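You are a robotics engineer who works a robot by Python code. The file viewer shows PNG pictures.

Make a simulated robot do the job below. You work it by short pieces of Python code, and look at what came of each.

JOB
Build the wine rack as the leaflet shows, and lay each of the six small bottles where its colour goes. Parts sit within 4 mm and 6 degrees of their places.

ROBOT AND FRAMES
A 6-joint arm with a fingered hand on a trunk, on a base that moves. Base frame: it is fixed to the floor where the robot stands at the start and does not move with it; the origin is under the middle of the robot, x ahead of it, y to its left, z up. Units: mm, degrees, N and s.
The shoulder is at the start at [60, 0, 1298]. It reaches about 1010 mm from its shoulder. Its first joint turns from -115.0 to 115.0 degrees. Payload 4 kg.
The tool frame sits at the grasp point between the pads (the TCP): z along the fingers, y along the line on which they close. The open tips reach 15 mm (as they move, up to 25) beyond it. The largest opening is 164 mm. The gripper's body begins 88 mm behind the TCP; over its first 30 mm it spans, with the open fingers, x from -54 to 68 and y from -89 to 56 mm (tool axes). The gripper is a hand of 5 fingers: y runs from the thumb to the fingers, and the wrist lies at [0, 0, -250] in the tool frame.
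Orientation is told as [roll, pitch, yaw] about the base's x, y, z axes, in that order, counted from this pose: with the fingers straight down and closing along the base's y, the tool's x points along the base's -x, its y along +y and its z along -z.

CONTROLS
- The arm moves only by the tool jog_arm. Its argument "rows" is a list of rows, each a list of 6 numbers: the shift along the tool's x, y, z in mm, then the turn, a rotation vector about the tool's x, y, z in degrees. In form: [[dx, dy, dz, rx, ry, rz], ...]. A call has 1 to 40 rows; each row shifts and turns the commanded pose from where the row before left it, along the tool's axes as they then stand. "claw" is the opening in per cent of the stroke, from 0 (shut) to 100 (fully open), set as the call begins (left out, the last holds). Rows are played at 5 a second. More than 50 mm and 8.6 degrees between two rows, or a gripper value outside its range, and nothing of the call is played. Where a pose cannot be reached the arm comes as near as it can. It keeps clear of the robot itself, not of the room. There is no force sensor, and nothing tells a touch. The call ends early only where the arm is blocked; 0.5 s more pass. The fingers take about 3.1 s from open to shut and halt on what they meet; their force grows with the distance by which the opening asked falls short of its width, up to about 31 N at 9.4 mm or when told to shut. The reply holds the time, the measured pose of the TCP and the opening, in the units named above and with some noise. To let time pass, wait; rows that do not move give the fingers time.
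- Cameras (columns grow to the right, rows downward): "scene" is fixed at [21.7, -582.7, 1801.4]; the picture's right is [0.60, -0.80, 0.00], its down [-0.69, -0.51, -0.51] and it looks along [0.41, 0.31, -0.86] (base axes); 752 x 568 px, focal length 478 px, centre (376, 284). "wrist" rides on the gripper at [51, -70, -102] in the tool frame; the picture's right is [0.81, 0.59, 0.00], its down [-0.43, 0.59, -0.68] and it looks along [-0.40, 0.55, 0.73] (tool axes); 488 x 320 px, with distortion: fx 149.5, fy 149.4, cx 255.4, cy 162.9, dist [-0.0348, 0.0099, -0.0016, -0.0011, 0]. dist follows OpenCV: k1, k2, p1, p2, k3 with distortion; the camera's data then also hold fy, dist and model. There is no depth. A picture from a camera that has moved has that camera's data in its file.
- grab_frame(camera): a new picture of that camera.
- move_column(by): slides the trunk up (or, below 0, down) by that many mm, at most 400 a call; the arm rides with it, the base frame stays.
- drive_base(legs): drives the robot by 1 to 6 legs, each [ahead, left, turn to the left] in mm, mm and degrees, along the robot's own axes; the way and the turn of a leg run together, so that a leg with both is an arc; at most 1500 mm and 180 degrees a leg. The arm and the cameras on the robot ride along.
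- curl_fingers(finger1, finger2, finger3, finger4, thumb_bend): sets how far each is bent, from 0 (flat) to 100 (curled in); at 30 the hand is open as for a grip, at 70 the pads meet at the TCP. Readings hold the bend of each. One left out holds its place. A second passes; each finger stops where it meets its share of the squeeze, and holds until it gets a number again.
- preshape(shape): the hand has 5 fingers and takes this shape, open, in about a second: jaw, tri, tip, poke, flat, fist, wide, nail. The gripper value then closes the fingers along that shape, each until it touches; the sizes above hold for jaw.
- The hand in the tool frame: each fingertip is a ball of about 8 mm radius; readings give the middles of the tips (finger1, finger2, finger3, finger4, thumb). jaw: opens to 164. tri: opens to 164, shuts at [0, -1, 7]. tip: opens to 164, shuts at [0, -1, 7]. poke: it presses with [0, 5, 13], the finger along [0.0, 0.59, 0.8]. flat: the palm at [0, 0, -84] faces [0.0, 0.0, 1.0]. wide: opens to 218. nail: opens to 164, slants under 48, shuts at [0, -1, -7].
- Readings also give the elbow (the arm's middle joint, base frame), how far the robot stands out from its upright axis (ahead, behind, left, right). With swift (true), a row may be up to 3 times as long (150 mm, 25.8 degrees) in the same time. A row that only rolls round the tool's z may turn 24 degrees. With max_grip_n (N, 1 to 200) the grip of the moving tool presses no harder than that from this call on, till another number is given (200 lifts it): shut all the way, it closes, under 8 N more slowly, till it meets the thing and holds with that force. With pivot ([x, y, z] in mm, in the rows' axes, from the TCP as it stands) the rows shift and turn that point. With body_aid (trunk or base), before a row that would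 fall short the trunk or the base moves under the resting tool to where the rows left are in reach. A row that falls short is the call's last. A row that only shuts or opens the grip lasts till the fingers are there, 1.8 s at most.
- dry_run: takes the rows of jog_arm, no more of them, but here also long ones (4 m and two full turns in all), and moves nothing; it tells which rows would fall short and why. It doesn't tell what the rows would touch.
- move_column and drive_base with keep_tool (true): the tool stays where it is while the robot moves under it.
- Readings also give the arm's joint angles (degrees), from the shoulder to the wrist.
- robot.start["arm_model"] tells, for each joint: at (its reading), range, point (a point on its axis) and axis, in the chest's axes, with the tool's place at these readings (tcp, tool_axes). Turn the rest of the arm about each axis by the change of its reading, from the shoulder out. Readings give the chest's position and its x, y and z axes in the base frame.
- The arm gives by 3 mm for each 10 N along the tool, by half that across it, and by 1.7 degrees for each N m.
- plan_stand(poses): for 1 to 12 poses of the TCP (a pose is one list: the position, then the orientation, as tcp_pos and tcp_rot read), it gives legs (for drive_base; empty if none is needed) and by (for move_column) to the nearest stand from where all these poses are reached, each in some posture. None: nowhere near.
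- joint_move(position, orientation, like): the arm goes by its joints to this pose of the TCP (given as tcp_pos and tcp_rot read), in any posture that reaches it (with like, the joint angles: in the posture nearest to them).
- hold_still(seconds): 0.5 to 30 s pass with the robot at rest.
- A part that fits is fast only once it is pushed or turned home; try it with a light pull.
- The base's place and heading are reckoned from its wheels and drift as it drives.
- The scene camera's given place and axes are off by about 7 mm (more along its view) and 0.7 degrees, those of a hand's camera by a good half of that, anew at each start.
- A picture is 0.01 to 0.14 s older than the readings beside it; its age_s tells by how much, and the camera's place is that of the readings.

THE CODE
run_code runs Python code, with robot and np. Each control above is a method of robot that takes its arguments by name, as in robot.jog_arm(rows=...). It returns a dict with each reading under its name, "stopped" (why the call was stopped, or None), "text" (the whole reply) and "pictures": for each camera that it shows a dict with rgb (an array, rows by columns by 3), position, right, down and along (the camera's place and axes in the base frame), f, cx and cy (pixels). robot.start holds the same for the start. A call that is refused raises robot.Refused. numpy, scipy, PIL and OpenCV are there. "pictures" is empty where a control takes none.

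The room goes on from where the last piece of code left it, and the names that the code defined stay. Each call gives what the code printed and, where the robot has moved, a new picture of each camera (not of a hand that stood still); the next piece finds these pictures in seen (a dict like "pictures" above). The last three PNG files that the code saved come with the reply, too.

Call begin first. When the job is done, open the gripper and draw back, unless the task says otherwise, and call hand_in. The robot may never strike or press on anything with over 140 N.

Request:
begin()

```text
The code runs in /workdir/runs/start0.
time_s: 0.0
tcp_pos: [-19.9, -440.9, 1086.4]
tcp_rot: [-0.1, -0.1, 0.0]
grip_width: 163.9
shape: jaw
bend: [30.0, 30.0, 30.0, 30.0, 30.0]
fingertips: [[85.3, -28.2, 7.4], [53.4, 72.9, 7.0], [-52.5, 73.0, 6.6], [-85.4, -28.1, 6.7], [-0.4, -90.4, 6.7]]
joint angles: [100.3, 19.5, 0.0, 119.7, 0.0, 40.8, 169.7]
elbow: [30.8, -151.4, 1617.3]
trunk travel left (down, up): [-826.0, 164.0]
robot x, y, heading: [0.5, -0.1, 0.2]
stands out: [308.0, 308.0, 308.0, 541.0]
chest position: [-0.1, -0.9, 1298.6]
chest axes: [[1.0, 0.0, 0.0006], [0.0, 1.0, 0.0007], [-0.0006, -0.0007, 1.0]]
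at 0 s; pictures: scene, wrist
```

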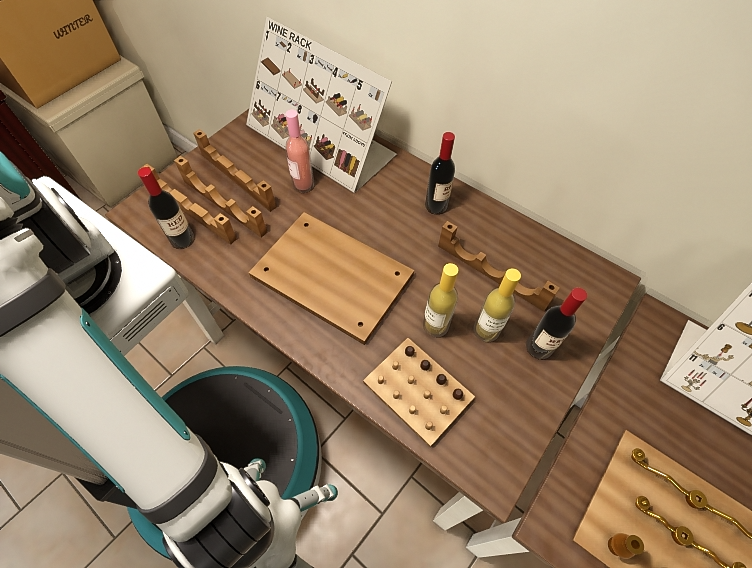

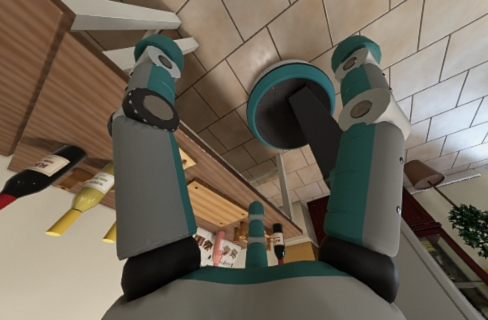

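```python
from PIL import Image
import cv2, json
s=robot.start
for k,v in s.items():
    if k!='pictures': print(k, v)
for k,p in s['pictures'].items():
    print(k,{a:b for a,b in p.items() if a!='rgb'}, p['rgb'].shape)
def crop(img,box,z,name):
    im=Image.fromarray(img).crop(box); im=im.resize((int(im.width*z),int(im.height*z)),Image.LANCZOS); im.save(name)
rgb=s['pictures']['scene']['rgb']
crop(rgb,(235,5,405,200),6,'a.png')
crop(rgb,(110,100,430,350),4,'b.png')
crop(rgb,(350,200,620,460),4,'c.png')
```

```text
stopped None
text time_s: 0.0
tcp_pos: [-19.9, -440.9, 1086.4]
tcp_rot: [-0.1, -0.1, 0.0]
grip_width: 163.9
shape: jaw
bend: [30.0, 30.0, 30.0, 30.0, 30.0]
fingertips: [[85.3, -28.2, 7.4], [53.4, 72.9, 7.0], [-52.5, 73.0, 6.6], [-85.4, -28.1, 6.7], [-0.4, -90.4, 6.7]]
joint angles: [100.3, 19.5, 0.0, 119.7, 0.0, 40.8, 169.7]
elbow: [30.8, -151.4, 1617.3]
trunk travel left (down, up): [-826.0, 164.0]
robot x, y, heading: [0.5, -0.1, 0.2]
stands out: [308.0, 308.0, 308.0, 541.0]
chest position: [-0.1, -0.9, 1298.6]
chest axes: [[1.0, 0.0, 0.0006], [0.0, 1.0, 0.0007], [-0.0006, -0.0007, 1.0]]
time_s 0.0
tcp_pos [-19.9, -440.9, 1086.4]
tcp_rot [-0.1, -0.1, 0.0]
grip_width 163.9
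shape jaw
bend [30.0, 30.0, 30.0, 30.0, 30.0]
fingertips [[85.3, -28.2, 7.4], [53.4, 72.9, 7.0], [-52.5, 73.0, 6.6], [-85.4, -28.1, 6.7], [-0.4, -90.4, 6.7]]
joint angles [100.3, 19.5, 0.0, 119.7, 0.0, 40.8, 169.7]
elbow [30.8, -151.4, 1617.3]
trunk travel left (down, up) [-826.0, 164.0]
robot x, y, heading [0.5, -0.1, 0.2]
stands out [308.0, 308.0, 308.0, 541.0]
chest position [-0.1, -0.9, 1298.6]
chest axes [[1.0, 0.0, 0.0006], [0.0, 1.0, 0.0007], [-0.0006, -0.0007, 1.0]]
arm_model {'at': [100.27, 19.48, 0.0, 119.68, 0.0, 40.85, 169.73], 'range': [[-112.0, 112.0], [-18.0, 155.0], [0.0, 0.0], [2.0, 147.0], [-164.0, 164.0], [-81.0, 81.0], [-172.0, 172.0]], 'point': [[60.7, 0.9, -99.7], [60.8, 1.0, 0.3], [54.6, -33.7, 100.1], [33.5, -150.7, 320.0], [13.1, -263.0, 247.7], [-19.1, -440.0, 39.9], [-19.1, -440.1, -30.1]], 'axis': [[-0.0006, -0.0007, -1.0], [0.984, -0.1782, -0.0005], [0.0, 0.0, 0.0], [0.984, -0.1782, -0.0005], [-0.117, -0.6441, -0.7559], [0.984, -0.1782, -0.0005], [-0.0006, -0.0007, -1.0]], 'slides': [False, False, False, False, False, False, False], 'tcp': [-19.2, -440.2, -210.1], 'tool_axes': [[-1.0, 0.0, 0.0006], [0.0, 1.0, -0.0007], [-0.0006, -0.0007, -1.0]]}
scene {'position': array([  21.7, -582.7, 1801.4]), 'right': array([ 0.5984, -0.8012,  0.    ]), 'down': array([-0.6885, -0.5143, -0.5113]), 'along': array([ 0.4097,  0.306 , -0.8594]), 'f': 478.1, 'cx': 376.0, 'cy': 284.0, 'age_s': 0.064} (568, 752, 3)
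wrist {'position': array([ -72.5, -512.9, 1188.2]), 'right': array([-8.090e-01,  5.879e-01, -4.000e-04]), 'down': array([0.4319, 0.5949, 0.678 ]), 'along': array([ 0.3987,  0.5483, -0.735 ]), 'f': 149.5, 'cx': 255.4, 'cy': 162.9, 'fy': 149.4, 'dist': array([-0.0348,  0.0099, -0.0016, -0.0011,  0.    ]), 'model': 'radial', 'age_s': 0.048} (320, 488, 3)
at 0 s; pictures: a.png, b.png, c.png
```

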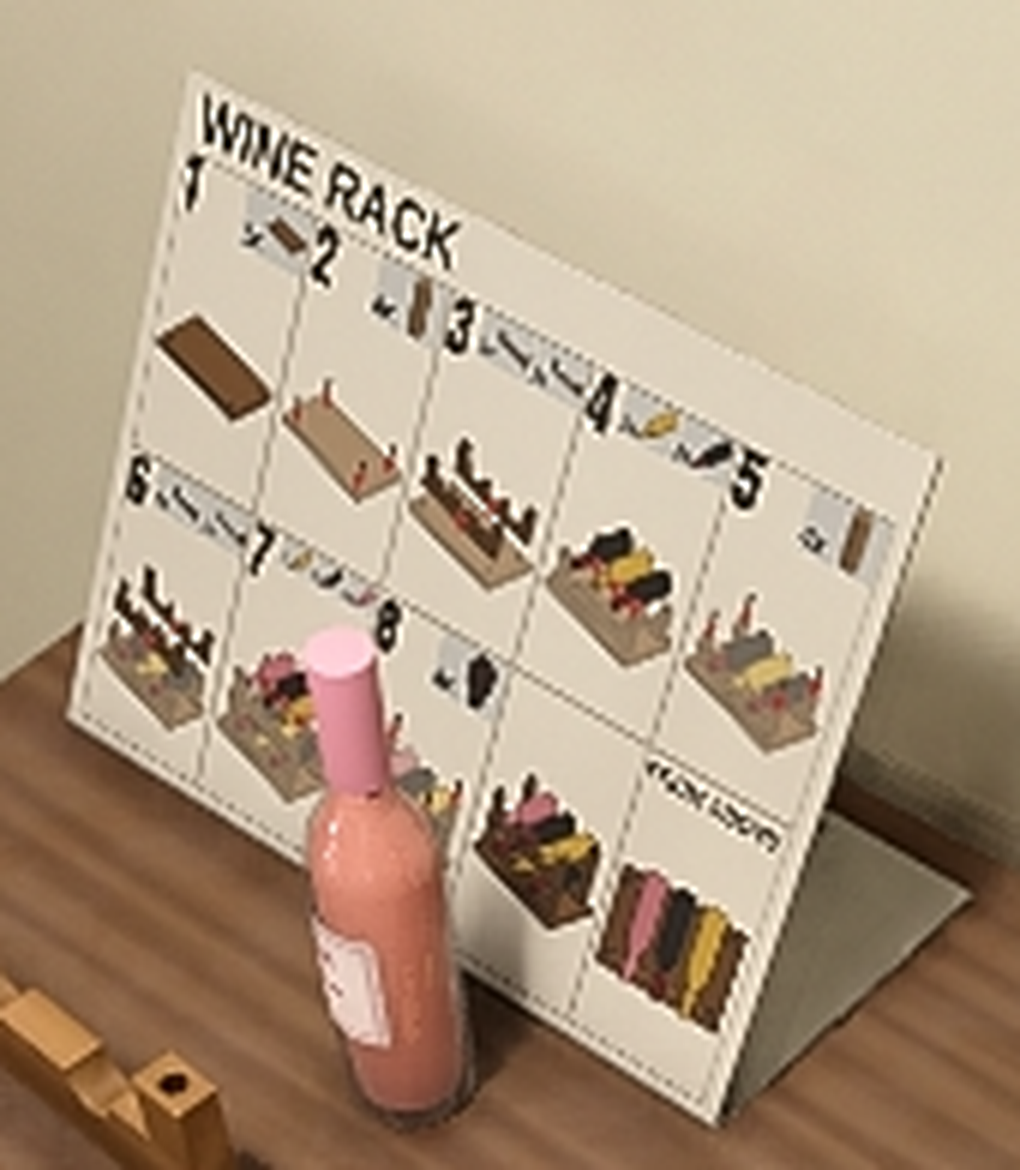

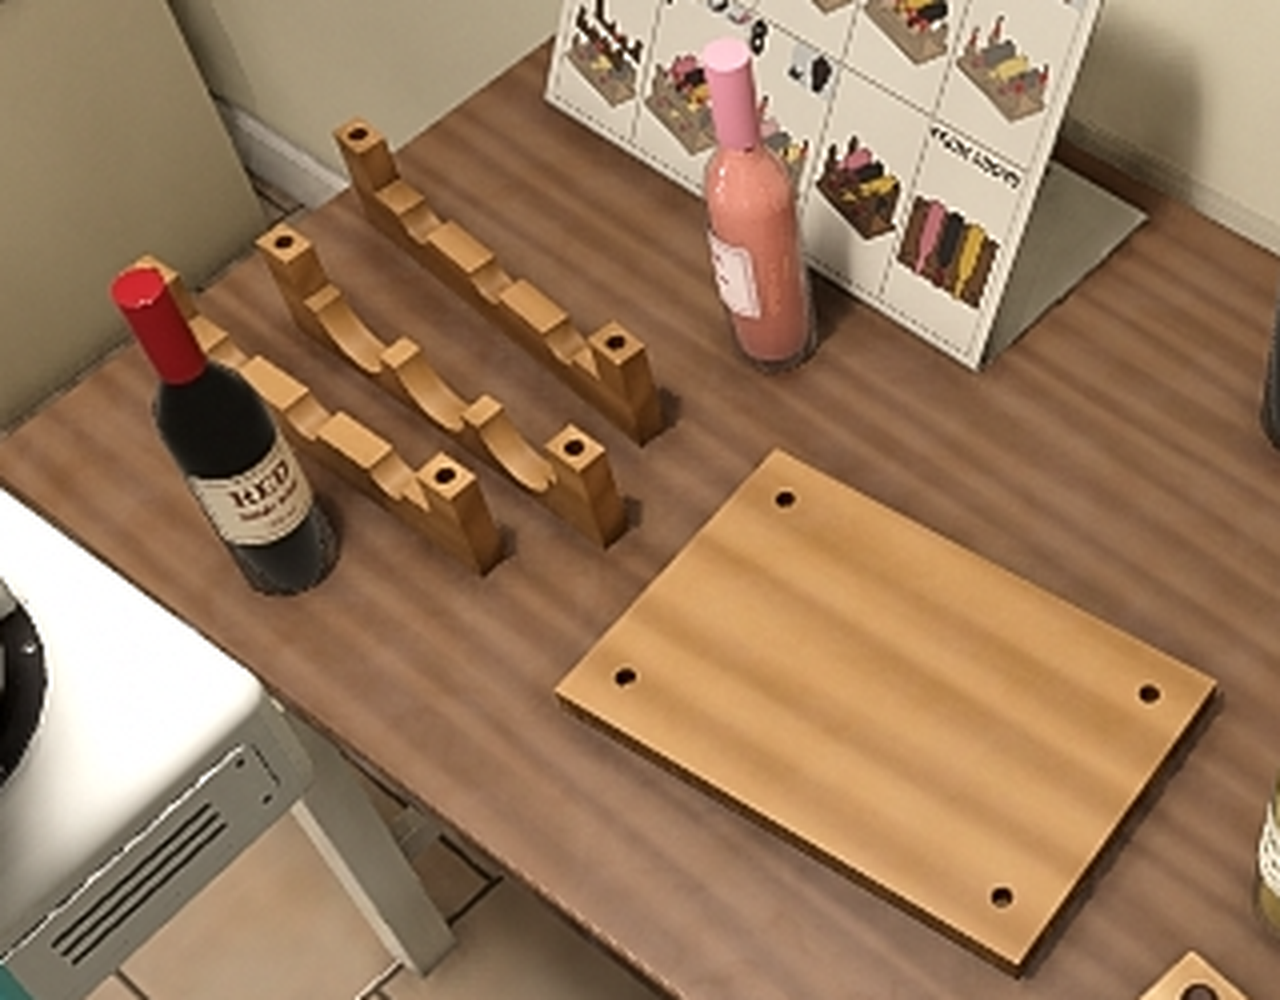

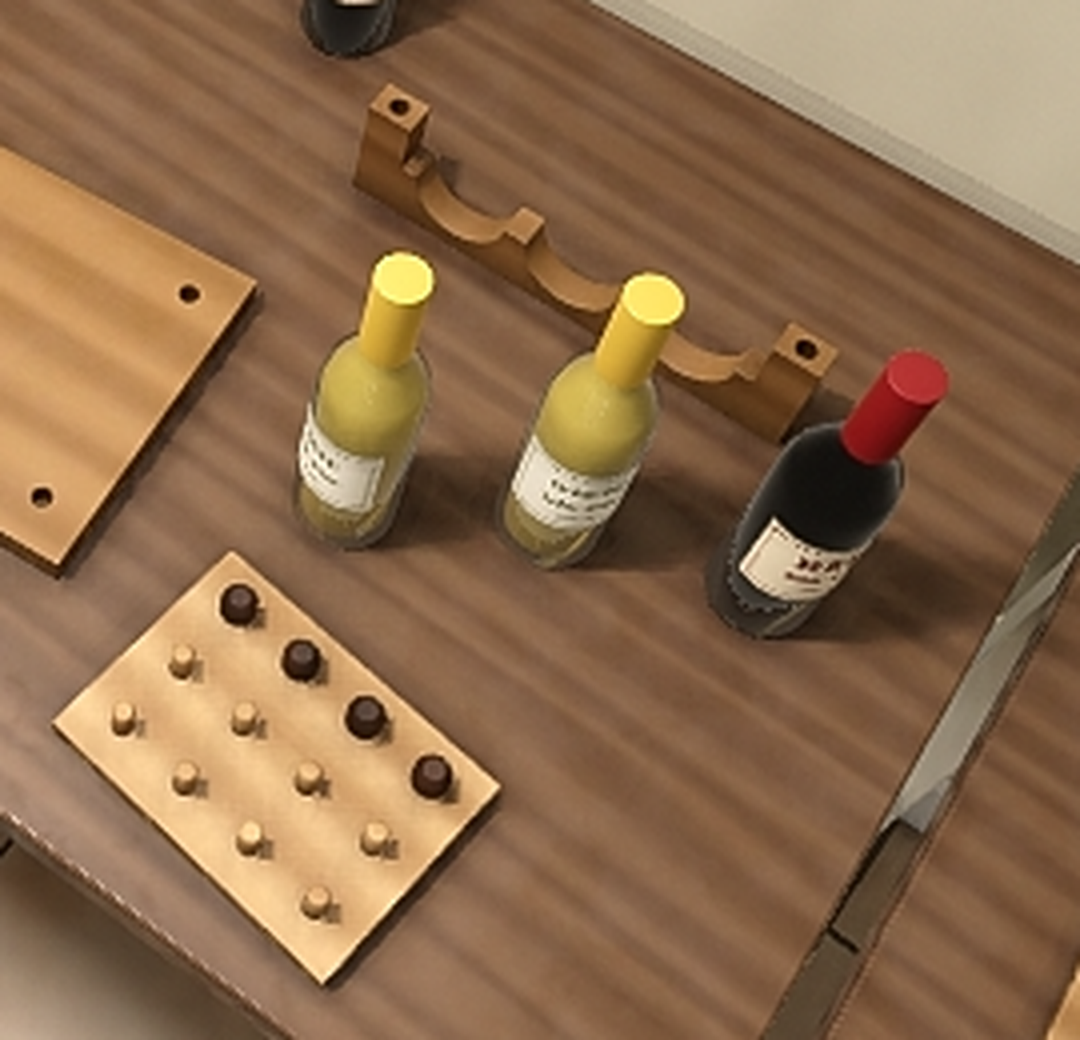

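```python
from scipy.spatial.transform import Rotation as Rot
np.set_printoptions(precision=1,suppress=True,linewidth=160)
R0=np.diag([-1.,1,-1])
def rpy2R(r): return Rot.from_euler('xyz',r,degrees=True).as_matrix()@R0
def R2rpy(R): return Rot.from_matrix(R@R0).as_euler('xyz',degrees=True)
def Kd(p):
    K=np.array([[p['f'],0,p['cx']],[0,p.get('fy',p['f']),p['cy']],[0,0,1.]])
    return K,np.array(p.get('dist',np.zeros(5)),float)
def camR(p):
    M=np.array([p['right'],p['down'],p['along']],float).T
    u,_,vt=np.linalg.svd(M); return u@vt
def ray(p,uv):
    K,d=Kd(p)
    x=cv2.undistortPointsIter(np.array([[uv]],float),K,d,None,None,(3,50,1e-9))[0,0]
    v=camR(p)@np.array([x[0],x[1],1.]); return np.array(p['position'],float),v/np.linalg.norm(v)
def onz(p,uv,z):
    o,v=ray(p,uv); return o+v*(z-o[2])/v[2]
def proj(p,X):
    K,d=Kd(p); X=np.atleast_2d(np.array(X,float))
    c=(X-np.array(p['position']))@camR(p)
    return cv2.projectPoints(c,np.zeros(3),np.zeros(3),K,d)[0][:,0]
def tri(obs):
    A=np.zeros((3,3));b=np.zeros(3)
    for p,uv in obs:
        o,v=ray(p,uv); M=np.eye(3)-np.outer(v,v); A+=M;b+=M@o
    X=np.linalg.solve(A,b)
    return X,[float(np.round(np.linalg.norm(proj(p,X)[0]-uv),2)) for p,uv in obs]
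S0=s['pictures']['scene'];W0=s['pictures']['wrist']
print(tri([(S0,(513,275)),(W0,(51,233))]))
print(tri([(S0,(450.5,269.5)),(W0,(107,241))]))
for z in (750,800,850):
    print(z,[onz(S0,uv,z) for uv in [(304,212),(414,271),(365,340),(249,273),(106,213),(503,522),(641,279)]])
crop(W0['rgb'],(0,0,488,320),3,'a.png')
```

```text
(array([ 551.6, -507.1, 1043.3]), [0.67, 0.66])
(array([ 490.7, -407.6, 1045.9]), [0.53, 0.42])
750 [array([590.5,  94.7, 750. ]), array([ 613.6, -264. ,  750. ]), array([ 382.3, -280.6,  750. ]), array([352.3,  75.5, 750. ]), array([255.2, 537.6, 750. ]), array([ 234.9, -736.4,  750. ]), array([ 943.3, -746.1,  750. ])]
800 [array([563.4,  62.5, 800. ]), array([ 585.4, -279.2,  800. ]), array([ 365.1, -294.9,  800. ]), array([336.6,  44.2, 800. ]), array([244.1, 484.3, 800. ]), array([ 224.8, -729.1,  800. ]), array([ 899.4, -738.3,  800. ])]
850 [array([536.4,  30.3, 850. ]), array([ 557.3, -294.3,  850. ]), array([ 348. , -309.3,  850. ]), array([320.9,  12.9, 850. ]), array([233. , 431.1, 850. ]), array([ 214.6, -721.8,  850. ]), array([ 855.6, -730.6,  850. ])]
at 0 s; pictures: a.png
```

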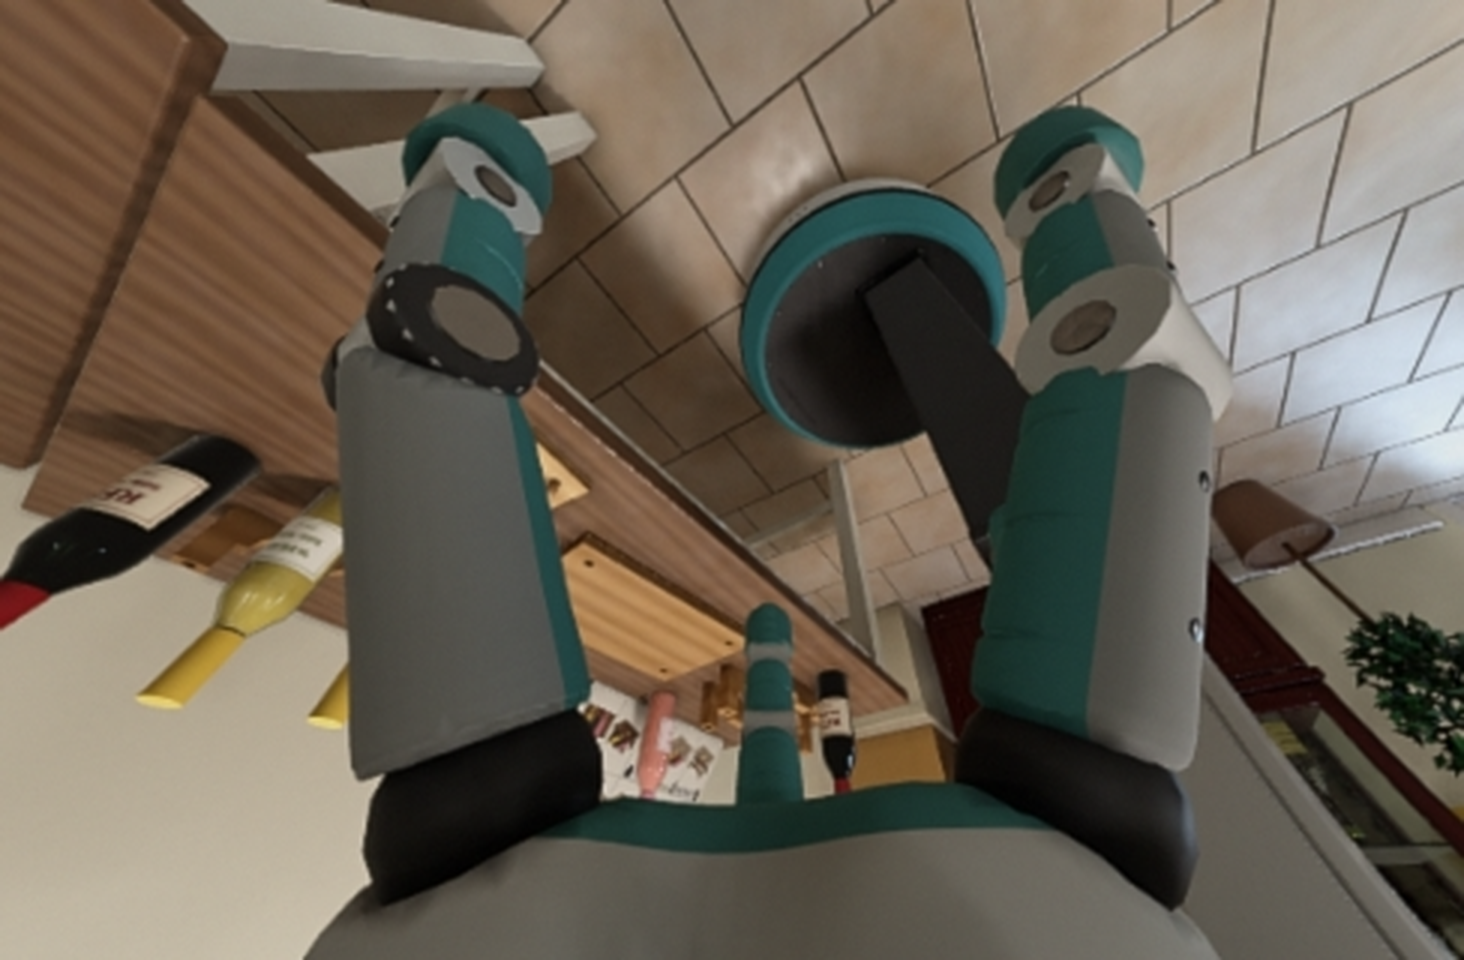

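```python
def w3(u,v): return ((u+.5)/3-.5,(v+.5)/3-.5)
def sb(u,v): return (110+(u+.5)/4-.5,100+(v+.5)/4-.5)
print(tri([(S0,sb(1002,896)),(W0,w3(588,563))]))
print(tri([(S0,sb(625,677)),(W0,w3(729,643))]))
print(tri([(S0,sb(785,498)),(W0,w3(664,670))]))
print(tri([(S0,(503,521)),(W0,w3(198,95))]))
print(tri([(S0,(641,279)),(W0,w3(24,508))]))
```

```text
(array([ 380.1, -275.1,  833. ]), [1.72, 1.03])
(array([363.8,  -5.3, 830.7]), [2.99, 1.46])
(array([525.3,   9.1, 826.2]), [2.75, 1.31])
(array([ 225.8, -725.2,  808.4]), [1.36, 2.0])
(array([ 894.5, -737.2,  805.8]), [0.1, 0.1])
at 0 s; pictures: none, as the robot has not moved
```

```python
ZT=810
for n,uv in dict(leafBL=(246.5,124),leafBR=(355,191),leafback=(396,154)).items(): print(n,onz(S0,uv,ZT))
for n,uv in dict(pink=(292,112),red1=(145,172),red2=(448.5,136),y1=(450.5,269.5),y2=(513,275),red3=(579.5,294)).items(): print(n,onz(S0,uv,1045))
for n,uv in dict(t1=(408,338),t2=(475,397),t3=(431,446),t4=(363,380)).items(): print(n,onz(S0,uv,ZT+15))
for n,uv in dict(a1=sb(358,133),a2=sb(617,342),b1=sb(284,241),b2=sb(574,446),c2=sb(444,475),d1=(449.5,226),d2=(551,287)).items(): print(n,onz(S0,uv,ZT+75))
for z in (1050,1100,1150): print(onz(S0,(267.5,17),z),onz(S0,(391.5,81),z))

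AM=s['arm_model']
def fk_chest(q):
    T=np.eye(4)
    for i in range(7):
        a=np.array(AM['axis'][i],float)
        if np.linalg.norm(a)<.5: continue
        a/=np.linalg.norm(a); p=np.array(AM['point'][i])
        R=Rot.from_rotvec(a*np.radians(q[i]-AM['at'][i])).as_matrix()
        M=np.eye(4);M[:3,:3]=R;M[:3,3]=p-R@p; T=T@M
    return T[:3,:3]@np.array(AM['tcp'])+T[:3,3], T[:3,:3]@np.array(AM['tool_axes']).T
class St: pass
st=St(); st.r=s; st.p=np.array(s['tcp_pos']); st.R=rpy2R(s['tcp_rot']); st.pics=s['pictures']
def upd(r):
    st.r=r
    if r.get('pictures'): st.pics={**st.pics,**r['pictures']}
    return r
def meas(r=None):
    r=r or st.r
    return np.array(r['tcp_pos'],float),rpy2R(r['tcp_rot'])
def resync(): st.p,st.R=meas()
def mkrows(p0,Ra,p1,Rb,step=40,astep=7):
    rv=Rot.from_matrix(Ra.T@Rb).as_rotvec(degrees=True)
    n=int(max(1,np.ceil(np.linalg.norm(p1-p0)/step),np.ceil(np.linalg.norm(rv)/astep)))
    rows=[];R=Ra.copy();dR=Rot.from_rotvec(rv/n,degrees=True).as_matrix()
    for i in range(n):
        rows.append([float(x) for x in list(R.T@((p1-p0)/n))+list(rv/n)]); R=R@dR
    return rows
def stat(tag=''):
    r=st.r;p,R=meas()
    print(tag,'t',r['time_s'],'pos',r['tcp_pos'],'rot',r['tcp_rot'],'err',p-st.p,np.round(Rot.from_matrix(R@st.R.T).as_rotvec(degrees=True),1),'grip',r['grip_width'],'q',r['joint angles'],'STOP '+str(r['stopped']) if r['stopped'] else '')
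def go(p=None,R=None,step=40,astep=7,quiet=False,pad=0,**kw):
    p=st.p.copy() if p is None else np.array(p,float)
    R=st.R.copy() if R is None else (rpy2R(R) if np.ndim(R)==1 else np.array(R))
    rows=mkrows(st.p,st.R,p,R,step,astep)+[[0.]*6]*pad
    while rows:
        r=upd(robot.jog_arm(rows=rows[:40],**kw)); rows=rows[40:]
        if r['stopped']:
            st.p,st.R=p,R; stat('stopped'); print(r['text']); resync(); raise RuntimeError('stopped: '+str(r['stopped']))
    st.p,st.R=p,R
    if not quiet: stat()
    return r
def dry(path):
    rows=[];p0,Ra=st.p,st.R
    for p,R in path:
        p=np.array(p,float);R=rpy2R(R) if np.ndim(R)==1 else R
        rows+=mkrows(p0,Ra,p,R,150,30);p0,Ra=p,R
    r=robot.dry_run(rows=rows); print(r['text']); return r
r=dry([([-20,-441,1200],[0,0,0]),([300,-300,1200],[0,0,-45]),([450,-100,1200],[0,0,-90])])
```

```text
leafBL [710.2 418.5 810. ]
leafBR [696.6  -7.1 810. ]
leafback [877.6 -15.3 810. ]
pink [ 640.1  124.8 1045. ]
red1 [ 309.9  249.3 1045. ]
red2 [ 791.5 -211.9 1045. ]
y1 [ 491.2 -406.4 1045. ]
y2 [ 550.5 -506.1 1045. ]
red3 [ 586.8 -622.5 1045. ]
t1 [ 417.7 -375.9  825. ]
t2 [ 391.1 -564.2  825. ]
t3 [ 253.6 -545.3  825. ]
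t4 [ 280.7 -354.9  825. ]
a1 [554.8 421.9 885. ]
a2 [522.3 147.2 885. ]
b1 [455.4 384.5 885. ]
b2 [444.8 109.5 885. ]
c2 [381.3 156.9 885. ]
d1 [ 694.3 -300.9  885. ]
d2 [ 685.  -572.6  885. ]
[ 883.8  432.1 1050. ] [ 865.7    0.3 1050. ]
[ 826.4  364.6 1100. ] [ 809.5  -38.5 1100. ]
[ 769.1  297.1 1150. ] [ 753.4  -77.3 1150. ]
would fall short: row 2, 3, 4, 5, 6 (row 2: joint 6 at its end (1 is at the shoulder); short by 98.0 mm and 13.0 degrees; another posture of the arm reaches the last pose; with body_aid the robot looks for a place from which the rows are in reach)
fingertips at the last pose, as now bent (base frame): [[422.0, -15.0, 1194.0], [523.0, -47.0, 1194.0], [523.0, -153.0, 1193.0], [422.0, -185.0, 1193.0], [360.0, -100.0, 1194.0]]
at 0 s; pictures: scene, wrist
```

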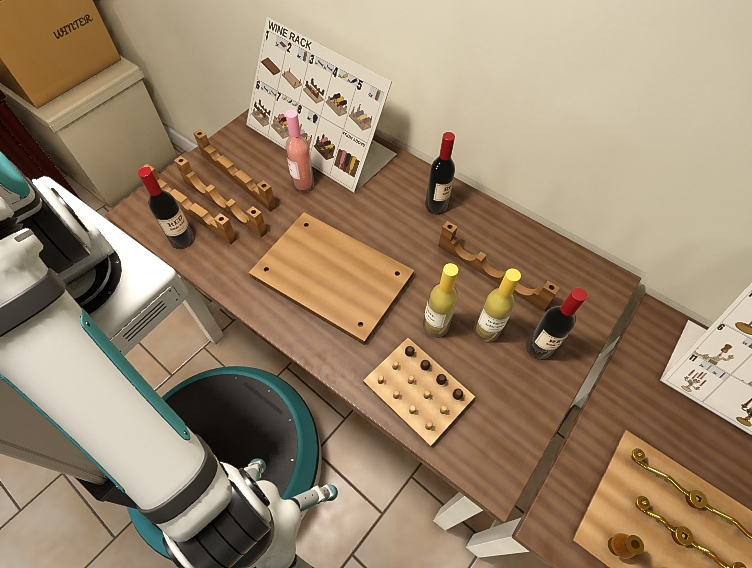

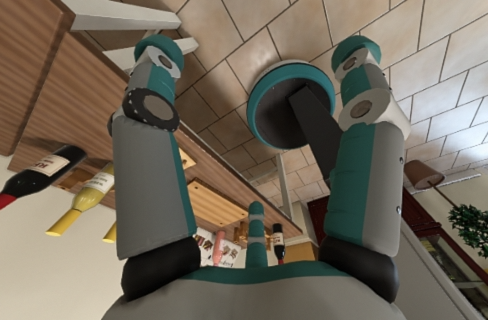

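```python
from scipy.optimize import least_squares
RNG=np.array(AM['range']); IDX=[0,1,3,4,5,6]
def chest(r=None):
    r=r or st.r
    return np.array(r['chest position'],float),np.array(r['chest axes'],float).T
def ik(p,R,q0,cp=None,cR=None,lim=False):
    if cp is None: cp,cR=chest()
    if cR is None: cR=np.eye(3)
    pc=cR.T@(np.array(p)-cp);Rc=cR.T@R
    def f(x):
        q=np.zeros(7);q[IDX]=x
        a,B=fk_chest(q)
        return np.r_[a-pc,Rot.from_matrix(B@Rc.T).as_rotvec()*300]
    sol=least_squares(f,np.array(q0,float)[IDX],method='lm')
    q=np.zeros(7);q[IDX]=sol.x
    return q,np.linalg.norm(sol.fun)
def chk(path,q0=None,p0=None,Ra=None,cp=None,cR=None,verbose=True):
    q=np.array(st.r['joint angles'] if q0 is None else q0,float)
    p0=st.p if p0 is None else np.array(p0,float); Ra=st.R if Ra is None else Ra
    ok=True
    for p,R in path:
        p=np.array(p,float);R=rpy2R(R) if np.ndim(R)==1 else R
        rv=Rot.from_matrix(Ra.T@R).as_rotvec()
        n=int(max(1,np.linalg.norm(p-p0)/40,np.degrees(np.linalg.norm(rv))/7))+1
        m=999;em=0;dq=0;mj=-1
        for i in range(1,n+1):
            qn,e=ik(p0+(p-p0)*i/n,Ra@Rot.from_rotvec(rv*i/n).as_matrix(),q,cp,cR)
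            dq=max(dq,np.abs(qn-q).max());q=qn
            mg=np.minimum(q-RNG[:,0],RNG[:,1]-q);mg[2]=999
            if mg.min()<m: m=mg.min();mj=int(mg.argmin())+1
            em=max(em,e)
        if verbose: print(p,R2rpy(R),'q',q,'margin %.1f (j%d) err %.1f dq %.0f'%(m,mj,em,dq))
        ok&=(m>0.5 and em<1)
        p0,Ra=p,R
    return ok,q
chk([([-20,-441,1150],[0,0,40]),([150,-420,1150],[0,0,130]),([330,-300,1150],[0,0,200]),([450,-100,1150],[0,0,270])])
```

```text
[ -20. -441. 1150.] [ 0.  0. 40.] q [100.4  12.9   0.  117.8   0.   49.3 129.6] margin 9.2 (j7) err 0.0 dq 7
[ 150. -420. 1150.] [  0.   0. 130.] q [ 78.   10.3   0.  121.3   0.   48.4  62. ] margin 13.2 (j1) err 0.0 dq 5
[ 330. -300. 1150.] [   0.    0. -160.] q [ 48.1   6.6   0.  126.    0.   47.4  21.9] margin 20.3 (j4) err 0.0 dq 4
[ 450. -100. 1150.] [  0.   0. -90.] q [ 14.4   6.4   0.  126.2   0.   47.4 -14.4] margin 17.9 (j4) err 0.0 dq 4
at 0 s; pictures: none, as the robot has not moved
```

```python
for p,r in [([-20,-441,1160],[0,0,40]),([150,-420,1160],[0,0,130]),([330,-300,1160],[0,0,200]),([450,-100,1160],[0,0,270])]:
    go(p,r)
```

```text
t 2.4 pos [-20.6, -441.0, 1162.2] rot [-0.1, 0.1, 40.0] err [-0.6  0.   2.2] [-0.1  0.   0. ] grip 163.9 q [100.2, 11.5, 0.0, 117.5, 0.1, 50.9, 129.8] 
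 t 5.5 pos [149.3, -419.1, 1160.1] rot [0.0, -0.4, 130.0] err [-0.7  0.9  0.1] [ 0.3  0.3 -0. ] grip 163.9 q [77.8, 9.0, 0.0, 120.8, -0.2, 50.3, 62.3] 
 t 8.6 pos [329.2, -298.2, 1159.3] rot [-0.2, 0.1, -160.1] err [-0.8  1.8 -0.7] [ 0.2 -0.  -0.1] grip 163.9 q [48.1, 5.4, 0.0, 125.4, 0.1, 49.5, 21.8] 
 t 11.2 pos [452.2, -99.5, 1159.5] rot [0.0, 0.1, -89.7] err [ 2.2  0.5 -0.5] [0.1 0.  0.3] grip 163.9 q [14.5, 5.5, 0.0, 125.2, 0.2, 49.5, -14.8]
at 11 s; pictures: scene, wrist
```

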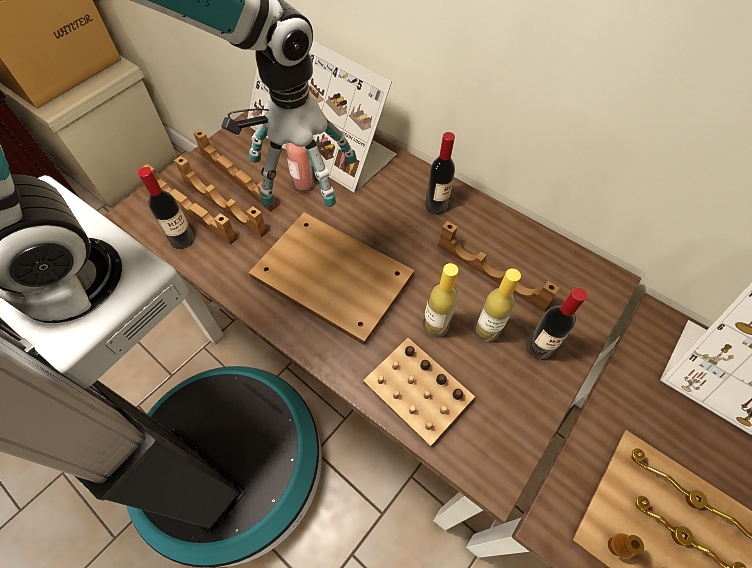

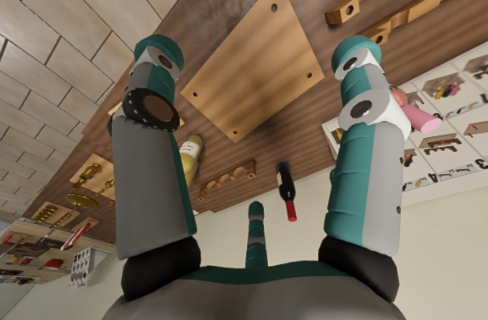

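```python
def grab(c='wrist'):
    r=robot.grab_frame(camera=c); p=r['pictures'][c]; st.pics[c]=p; p['tcp_pos']=r.get('tcp_pos'); p['tcp_rot']=r.get('tcp_rot'); return p
def tile(ims,name,nc=2,z=1):
    ims=[np.array(i) for i in ims]
    h=max(i.shape[0] for i in ims);w=max(i.shape[1] for i in ims)
    nr=(len(ims)+nc-1)//nc
    out=np.zeros((nr*h,nc*w,3),np.uint8)
    for k,i in enumerate(ims): out[k//nc*h:k//nc*h+i.shape[0],k%nc*w:k%nc*w+i.shape[1]]=i
    im=Image.fromarray(out)
    if z!=1: im=im.resize((int(im.width*z),int(im.height*z)),Image.LANCZOS)
    im.save(name)
ims=[]
for sh in ['fist','flat','wide','tri','tip','nail']:
    r=upd(robot.preshape(shape=sh)); robot.hold_still(seconds=1); 
    p=grab(); ims.append(p['rgb']); print(sh,r['grip_width'],r['fingertips'],r['bend'])
print(robot.grab_frame(camera='wrist').keys())
tile(ims,'a.png',2,1.5)
```

```text
fist 0.1 [[-12.4, -15.5, -15.0], [4.3, -12.3, -15.0], [6.4, 4.4, -9.6], [-0.1, -1.9, -8.2], [0.0, 15.5, -27.7]] [82.0, 82.0, 78.0, 77.0, 97.0]
flat 158.2 [[18.4, -3.9, 12.9], [13.9, 13.8, 14.1], [-9.2, 24.0, 15.4], [-25.5, -2.4, 15.1], [-0.2, 26.1, -10.1]] [62.0, 61.0, 58.0, 58.0, 79.0]
wide 208.9 [[110.5, -35.7, -9.0], [68.3, 93.2, -9.3], [-67.9, 94.0, -9.5], [-109.8, -35.4, -9.3], [-0.4, -111.2, -7.8]] [8.0, 9.0, 8.0, 7.0, 3.0]
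tri 163.9 [[111.9, -35.6, -10.9], [53.9, 74.4, 6.2], [-54.0, 74.3, 7.0], [-113.3, -36.2, -11.0], [0.2, -90.9, 7.5]] [0.0, 29.0, 29.0, 0.0, 14.0]
tip 163.9 [[111.9, -35.6, -10.9], [52.9, 73.2, 7.1], [-52.7, 73.1, 7.2], [-113.3, -36.2, -11.0], [0.2, -90.9, 7.5]] [0.0, 29.0, 29.0, 0.0, 30.0]
nail 163.9 [[111.9, -35.6, -10.9], [52.9, 73.2, 7.1], [-52.7, 73.1, 7.2], [-113.3, -36.2, -11.0], [0.2, -90.9, 7.5]] [0.0, 29.0, 29.0, 0.0, 30.0]
dict_keys(['stopped', 'text', 'taken', 'pictures'])
at 23 s; pictures: scene, wrist, a.png
```

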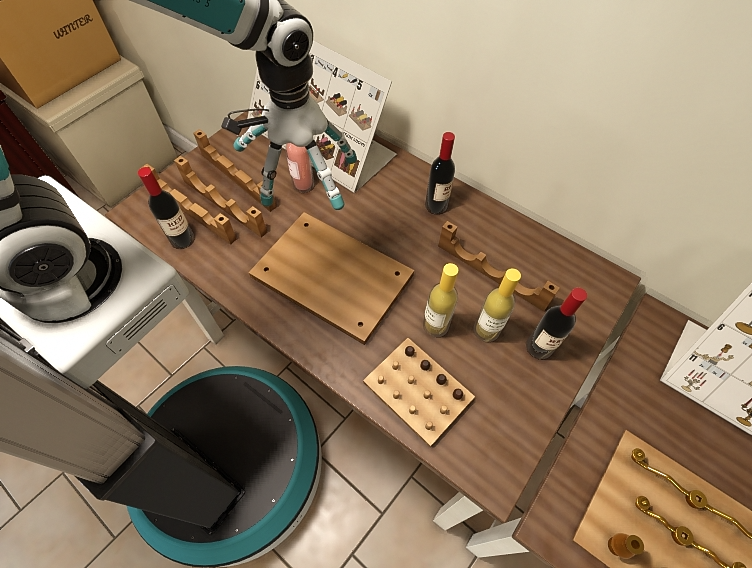

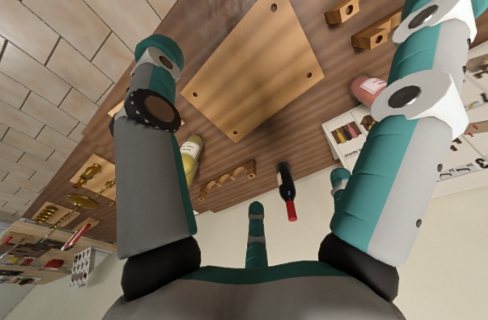

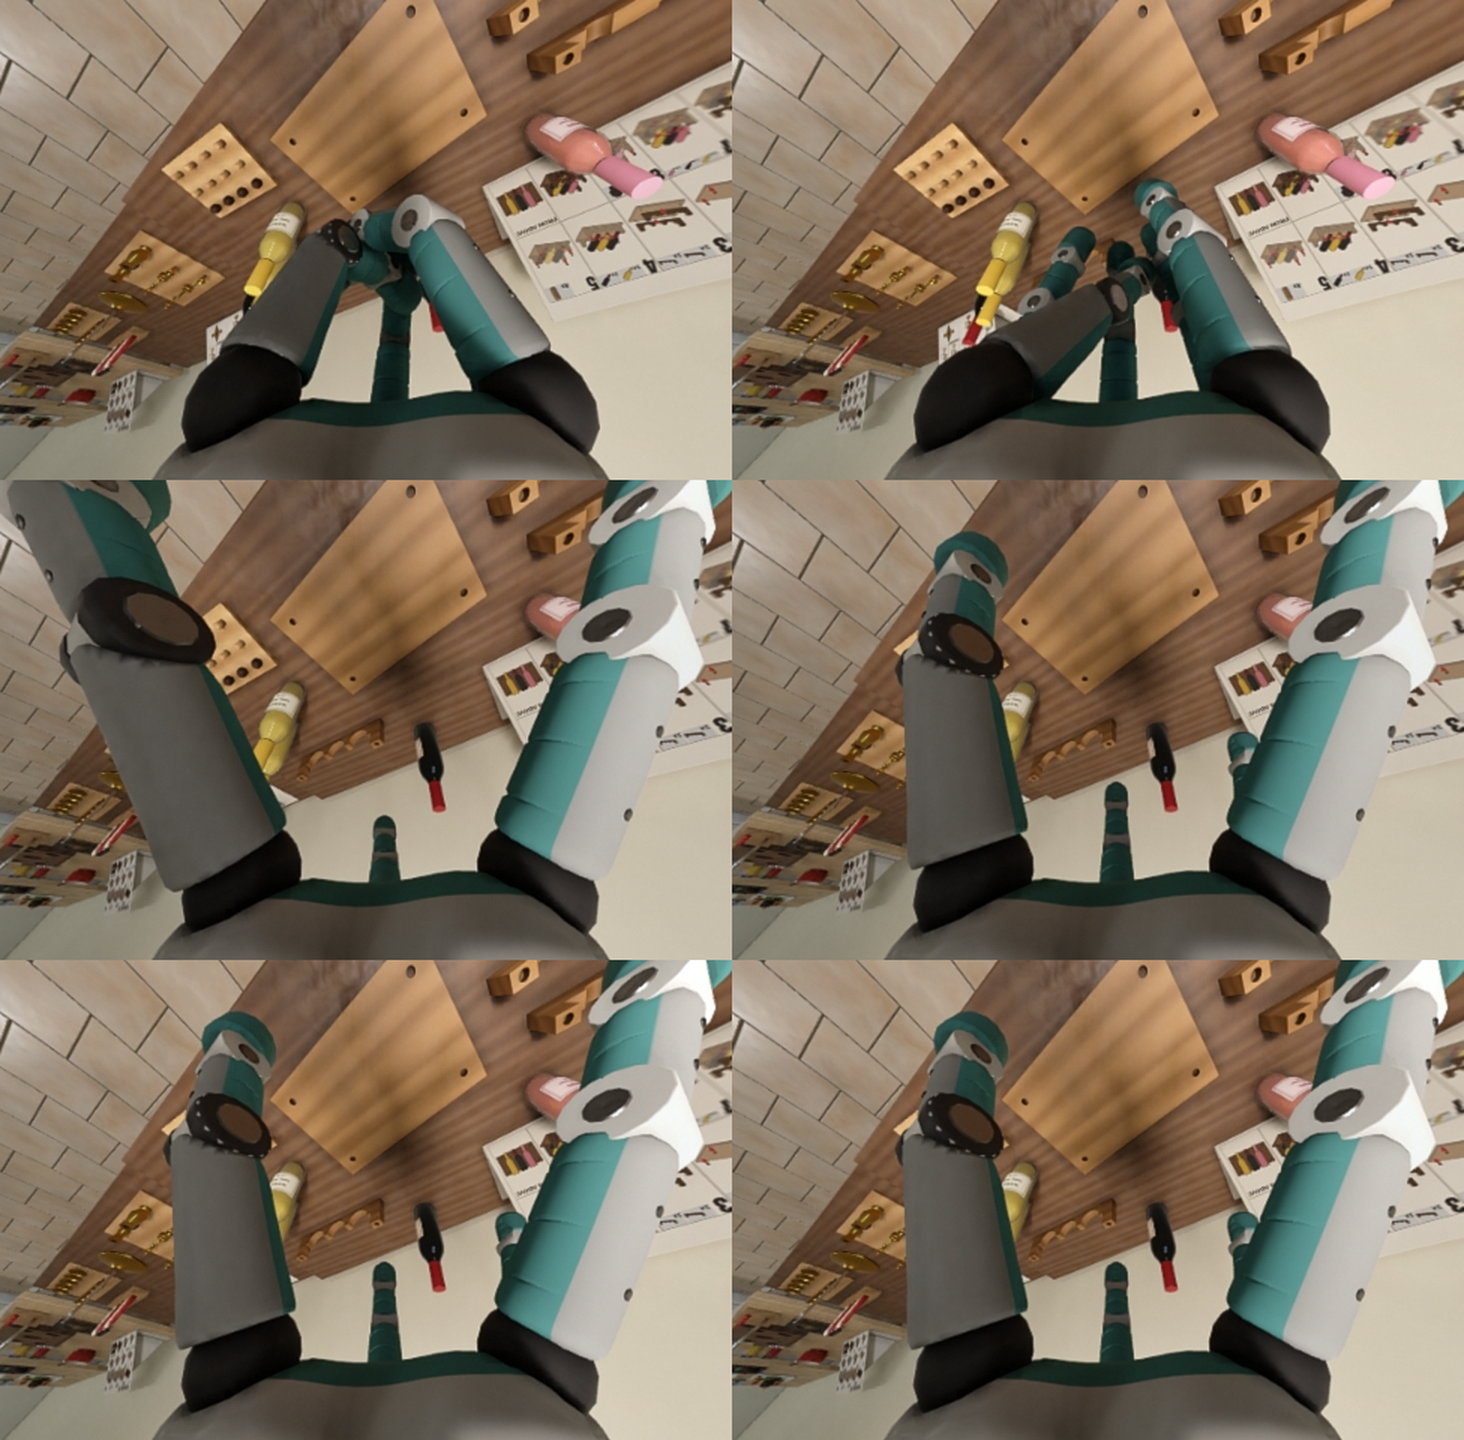

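```python
def claw(c,n=1,**kw):
    r=upd(robot.jog_arm(rows=[[0.]*6]*n,claw=c,**kw)); return r
def hold(t=0.5): return upd(robot.hold_still(seconds=t))
ims=[]
for sh in ['nail','tip','jaw']:
    upd(robot.preshape(shape=sh))
    for c in [40,25,15,8,0]:
        claw(c,3); r=hold(0.5)
        print(sh,c,r['grip_width'],r['fingertips'],r['bend'])
        if c in(15,0): ims.append(grab()['rgb'])
tile(ims,'a.png',2,1.5)
```

```text
nail 40 65.8 [[113.3, -36.2, -11.3], [24.5, 33.7, 3.3], [-23.7, 31.8, 2.9], [-110.9, -36.2, -9.7], [0.0, -41.0, 2.4]] [0.0, 55.0, 55.0, 0.0, 51.0]
nail 25 40.7 [[113.3, -36.2, -11.3], [16.9, 22.6, -7.9], [-17.3, 23.6, -6.6], [-110.9, -36.2, -9.7], [-0.3, -29.0, -6.6]] [0.0, 65.0, 65.0, 0.0, 54.0]
nail 15 24.9 [[113.3, -36.2, -11.3], [11.3, 16.1, -6.5], [-11.3, 17.4, -6.3], [-112.7, -37.1, -10.6], [0.1, -21.3, -8.2]] [0.0, 70.0, 70.0, 0.0, 58.0]
nail 8 13.0 [[113.0, -37.2, -10.9], [8.6, 12.6, -7.5], [-7.8, 10.7, -6.8], [-109.2, -35.3, -7.2], [-0.2, -14.5, -6.6]] [0.0, 72.0, 73.0, 8.0, 61.0]
nail 0 0.1 [[92.8, -30.1, 2.7], [6.3, 4.6, -6.8], [-4.7, 3.9, -5.1], [-99.7, -32.1, 1.5], [0.2, -6.4, -6.4]] [23.0, 75.0, 75.0, 18.0, 89.0]
tip 40 65.5 [[112.0, -35.4, -10.0], [23.9, 33.4, 7.1], [-23.9, 33.2, 6.5], [-112.4, -35.7, -9.9], [-0.3, -41.0, 6.0]] [0.0, 54.0, 54.0, 0.0, 54.0]
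tip 25 40.9 [[112.8, -37.3, -11.0], [17.3, 22.2, 6.1], [-16.7, 23.2, 6.4], [-113.2, -36.7, -11.0], [-0.3, -29.0, 7.4]] [0.0, 60.0, 60.0, 0.0, 60.0]
tip 15 24.8 [[112.3, -35.5, -11.7], [12.3, 15.6, 6.4], [-11.0, 16.3, 7.3], [-112.8, -37.4, -11.0], [-0.7, -21.7, 7.3]] [0.0, 64.0, 64.0, 0.0, 64.0]
tip 8 12.6 [[113.5, -36.3, -11.4], [8.6, 13.0, 6.6], [-8.2, 12.3, 7.8], [-112.6, -36.0, -10.8], [-0.4, -14.8, 7.7]] [0.0, 67.0, 67.0, 0.0, 67.0]
tip 0 0.1 [[97.6, -31.2, 2.3], [6.0, 2.9, 9.6], [-6.2, 1.9, 10.1], [-94.8, -31.2, 2.9], [0.4, -4.6, 4.5]] [20.0, 68.0, 68.0, 20.0, 70.0]
jaw 40 64.4 [[39.5, -12.4, 6.9], [24.2, 32.8, 6.8], [-24.3, 32.9, 5.9], [-38.1, -13.5, 6.2], [-0.7, -40.8, 7.2]] [54.0, 54.0, 54.0, 54.0, 54.0]
jaw 25 40.0 [[26.7, -8.8, 6.3], [16.6, 23.0, 7.1], [-16.6, 22.5, 6.9], [-27.1, -8.3, 6.5], [0.3, -28.2, 7.3]] [60.0, 60.0, 60.0, 60.0, 60.0]
jaw 15 24.4 [[21.0, -6.0, 6.9], [11.1, 16.3, 7.6], [-12.3, 16.5, 5.7], [-20.5, -6.6, 7.3], [-0.8, -19.9, 7.5]] [64.0, 64.0, 64.0, 64.0, 64.0]
jaw 8 13.7 [[13.6, -4.9, 6.4], [10.0, 11.7, 5.6], [-7.8, 11.9, 5.5], [-13.7, -4.5, 7.1], [-0.5, -14.9, 6.3]] [67.0, 67.0, 67.0, 67.0, 67.0]
jaw 0 0.1 [[5.7, -2.0, 10.1], [5.1, 6.9, 8.5], [-4.7, 6.4, 8.3], [-7.7, -1.9, 11.0], [-0.1, -7.0, 6.8]] [67.0, 69.0, 69.0, 67.0, 70.0]
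at 60 s; pictures: scene, wrist, a.png
```

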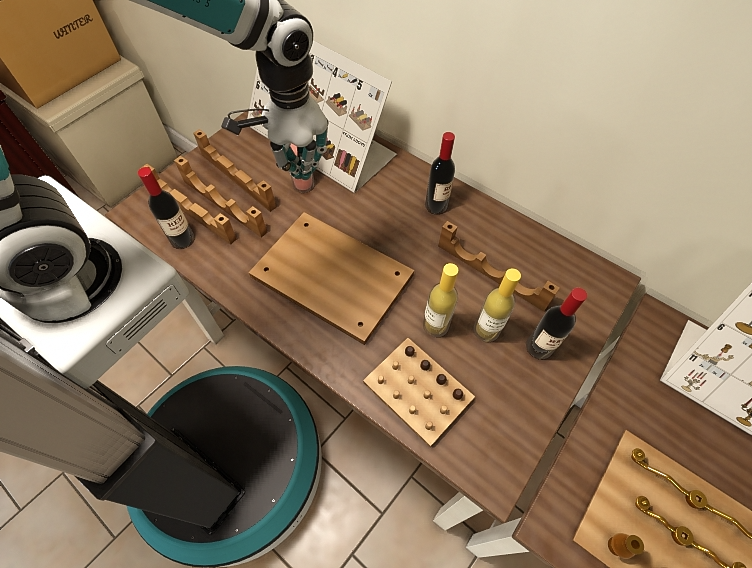

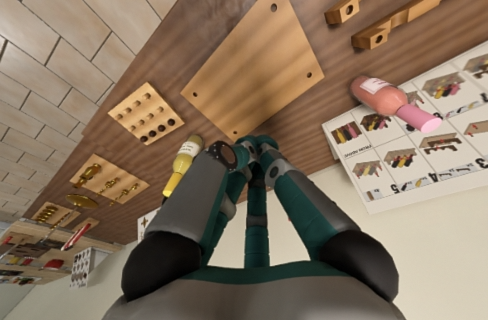

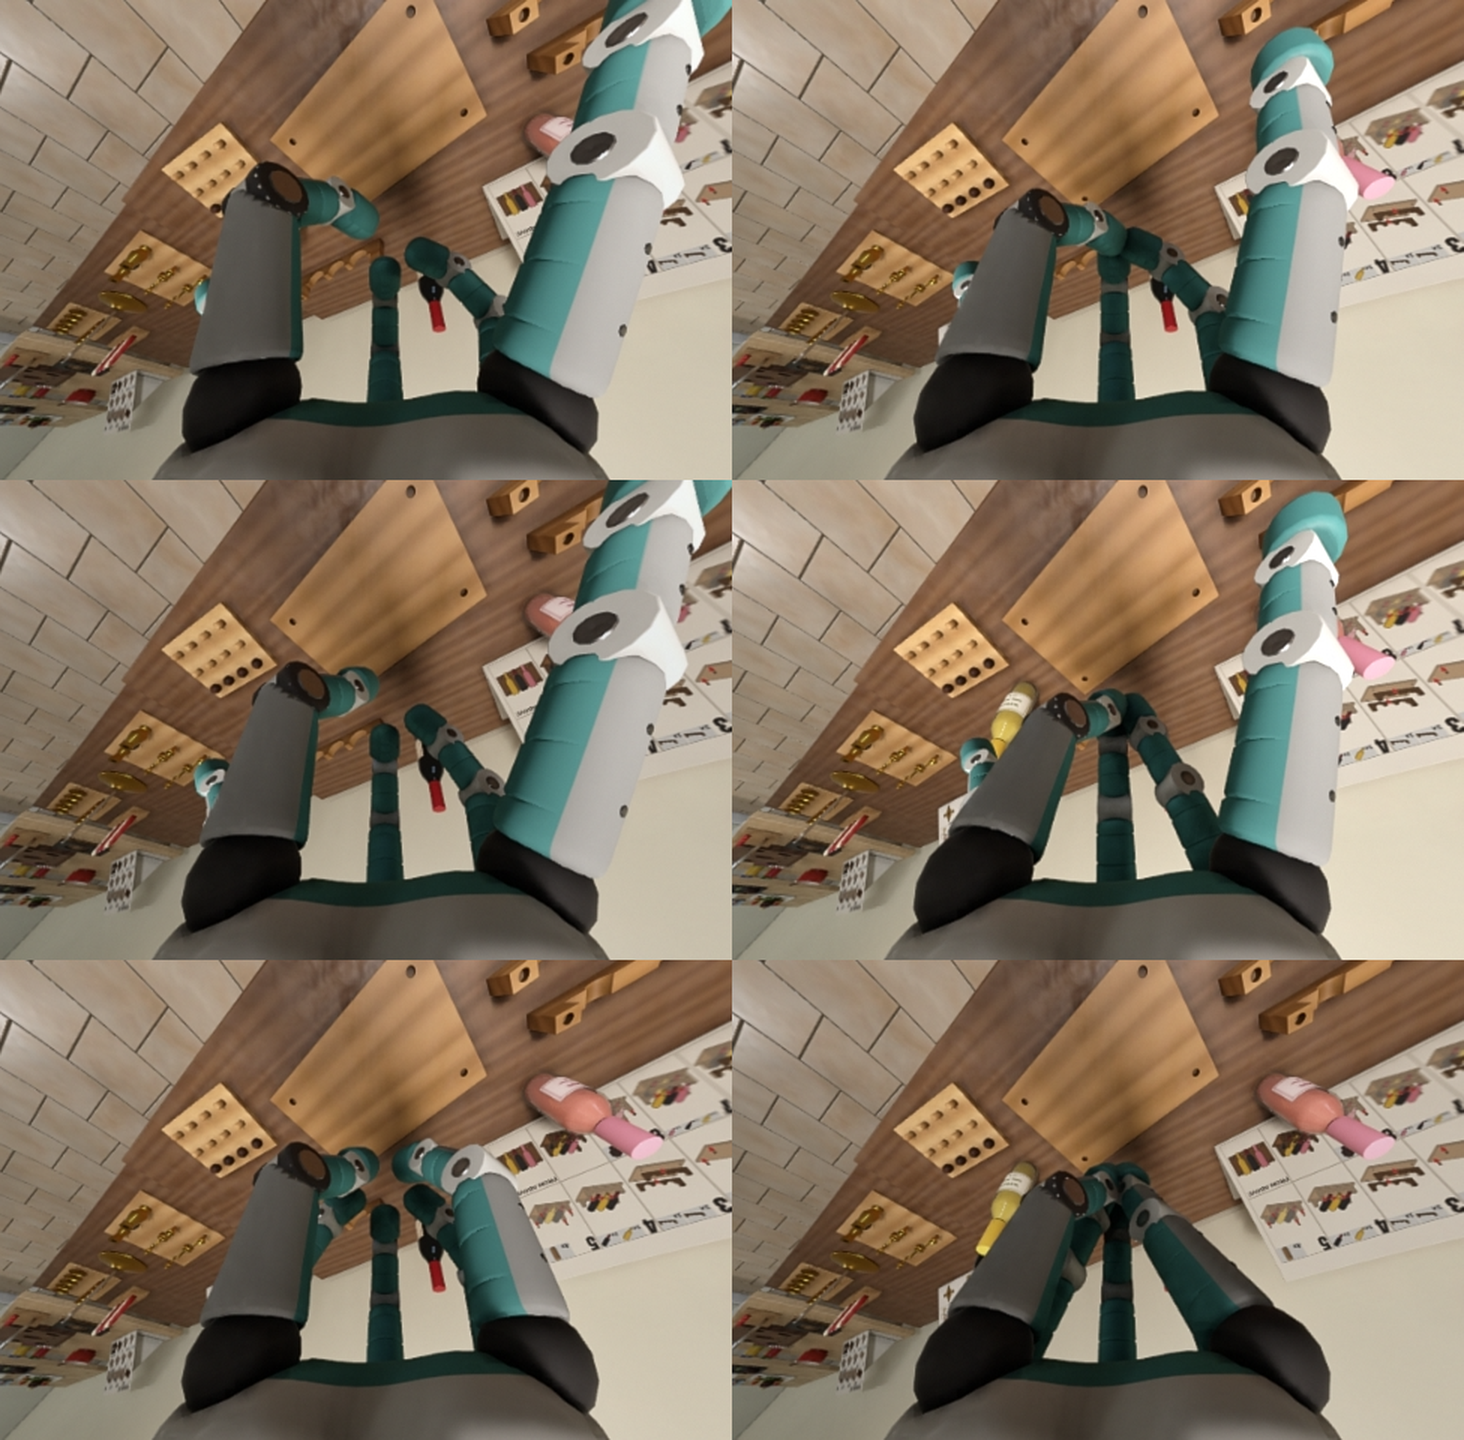

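```python
upd(robot.preshape(shape='fist')); hold(.5)
W1=grab()
print(tri([(S0,(391.5,81)),(W1,(369.5,213.5))]),tri([(S0,(355,191)),(W1,(322,125.5))]))
print(tri([(S0,(292,113)),(W1,(432,125))]))
for a,b in [(sb(1002,896),(194.5,94)),(sb(625,677),(273,7.5)),(sb(785,498),(309,74.5)),(sb(1149,693),(235,132.5))]:
    print(tri([(S0,a),(W1,b)]))
CAMT=np.array([51,-70,-102.])
def Rlook(head,down):
    # tool z points 'down' degrees below horizontal on heading 'head'; camera on the near/lower side
    return Rot.from_euler('z',head,degrees=True).as_matrix()@Rot.from_euler('y',-(90-down),degrees=True).as_matrix()@rpy2R([0,0,-54])
R=Rlook(0,50); print(R, R@CAMT)
```

```text
(array([ 841.8,  -16.3, 1071.1]), [0.09, 0.1]) (array([694.7, -11.7, 821.4]), [1.82, 1.5])
(array([ 621.7,  104.3, 1064.4]), [0.02, 0.05])
(array([ 388. , -268.3,  819.7]), [1.83, 1.67])
(array([369.9,   5.6, 815.7]), [2.67, 4.41])
(array([527.2,  13.2, 828.5]), [2.34, 2.6])
(array([ 547.9, -256.4,  823.9]), [1.88, 1.4])
[[-0.5  0.6  0.6]
 [ 0.8  0.6  0. ]
 [-0.4  0.5 -0.8]] [-131.9    0.1   22.5]
at 62 s; pictures: scene, wrist
```

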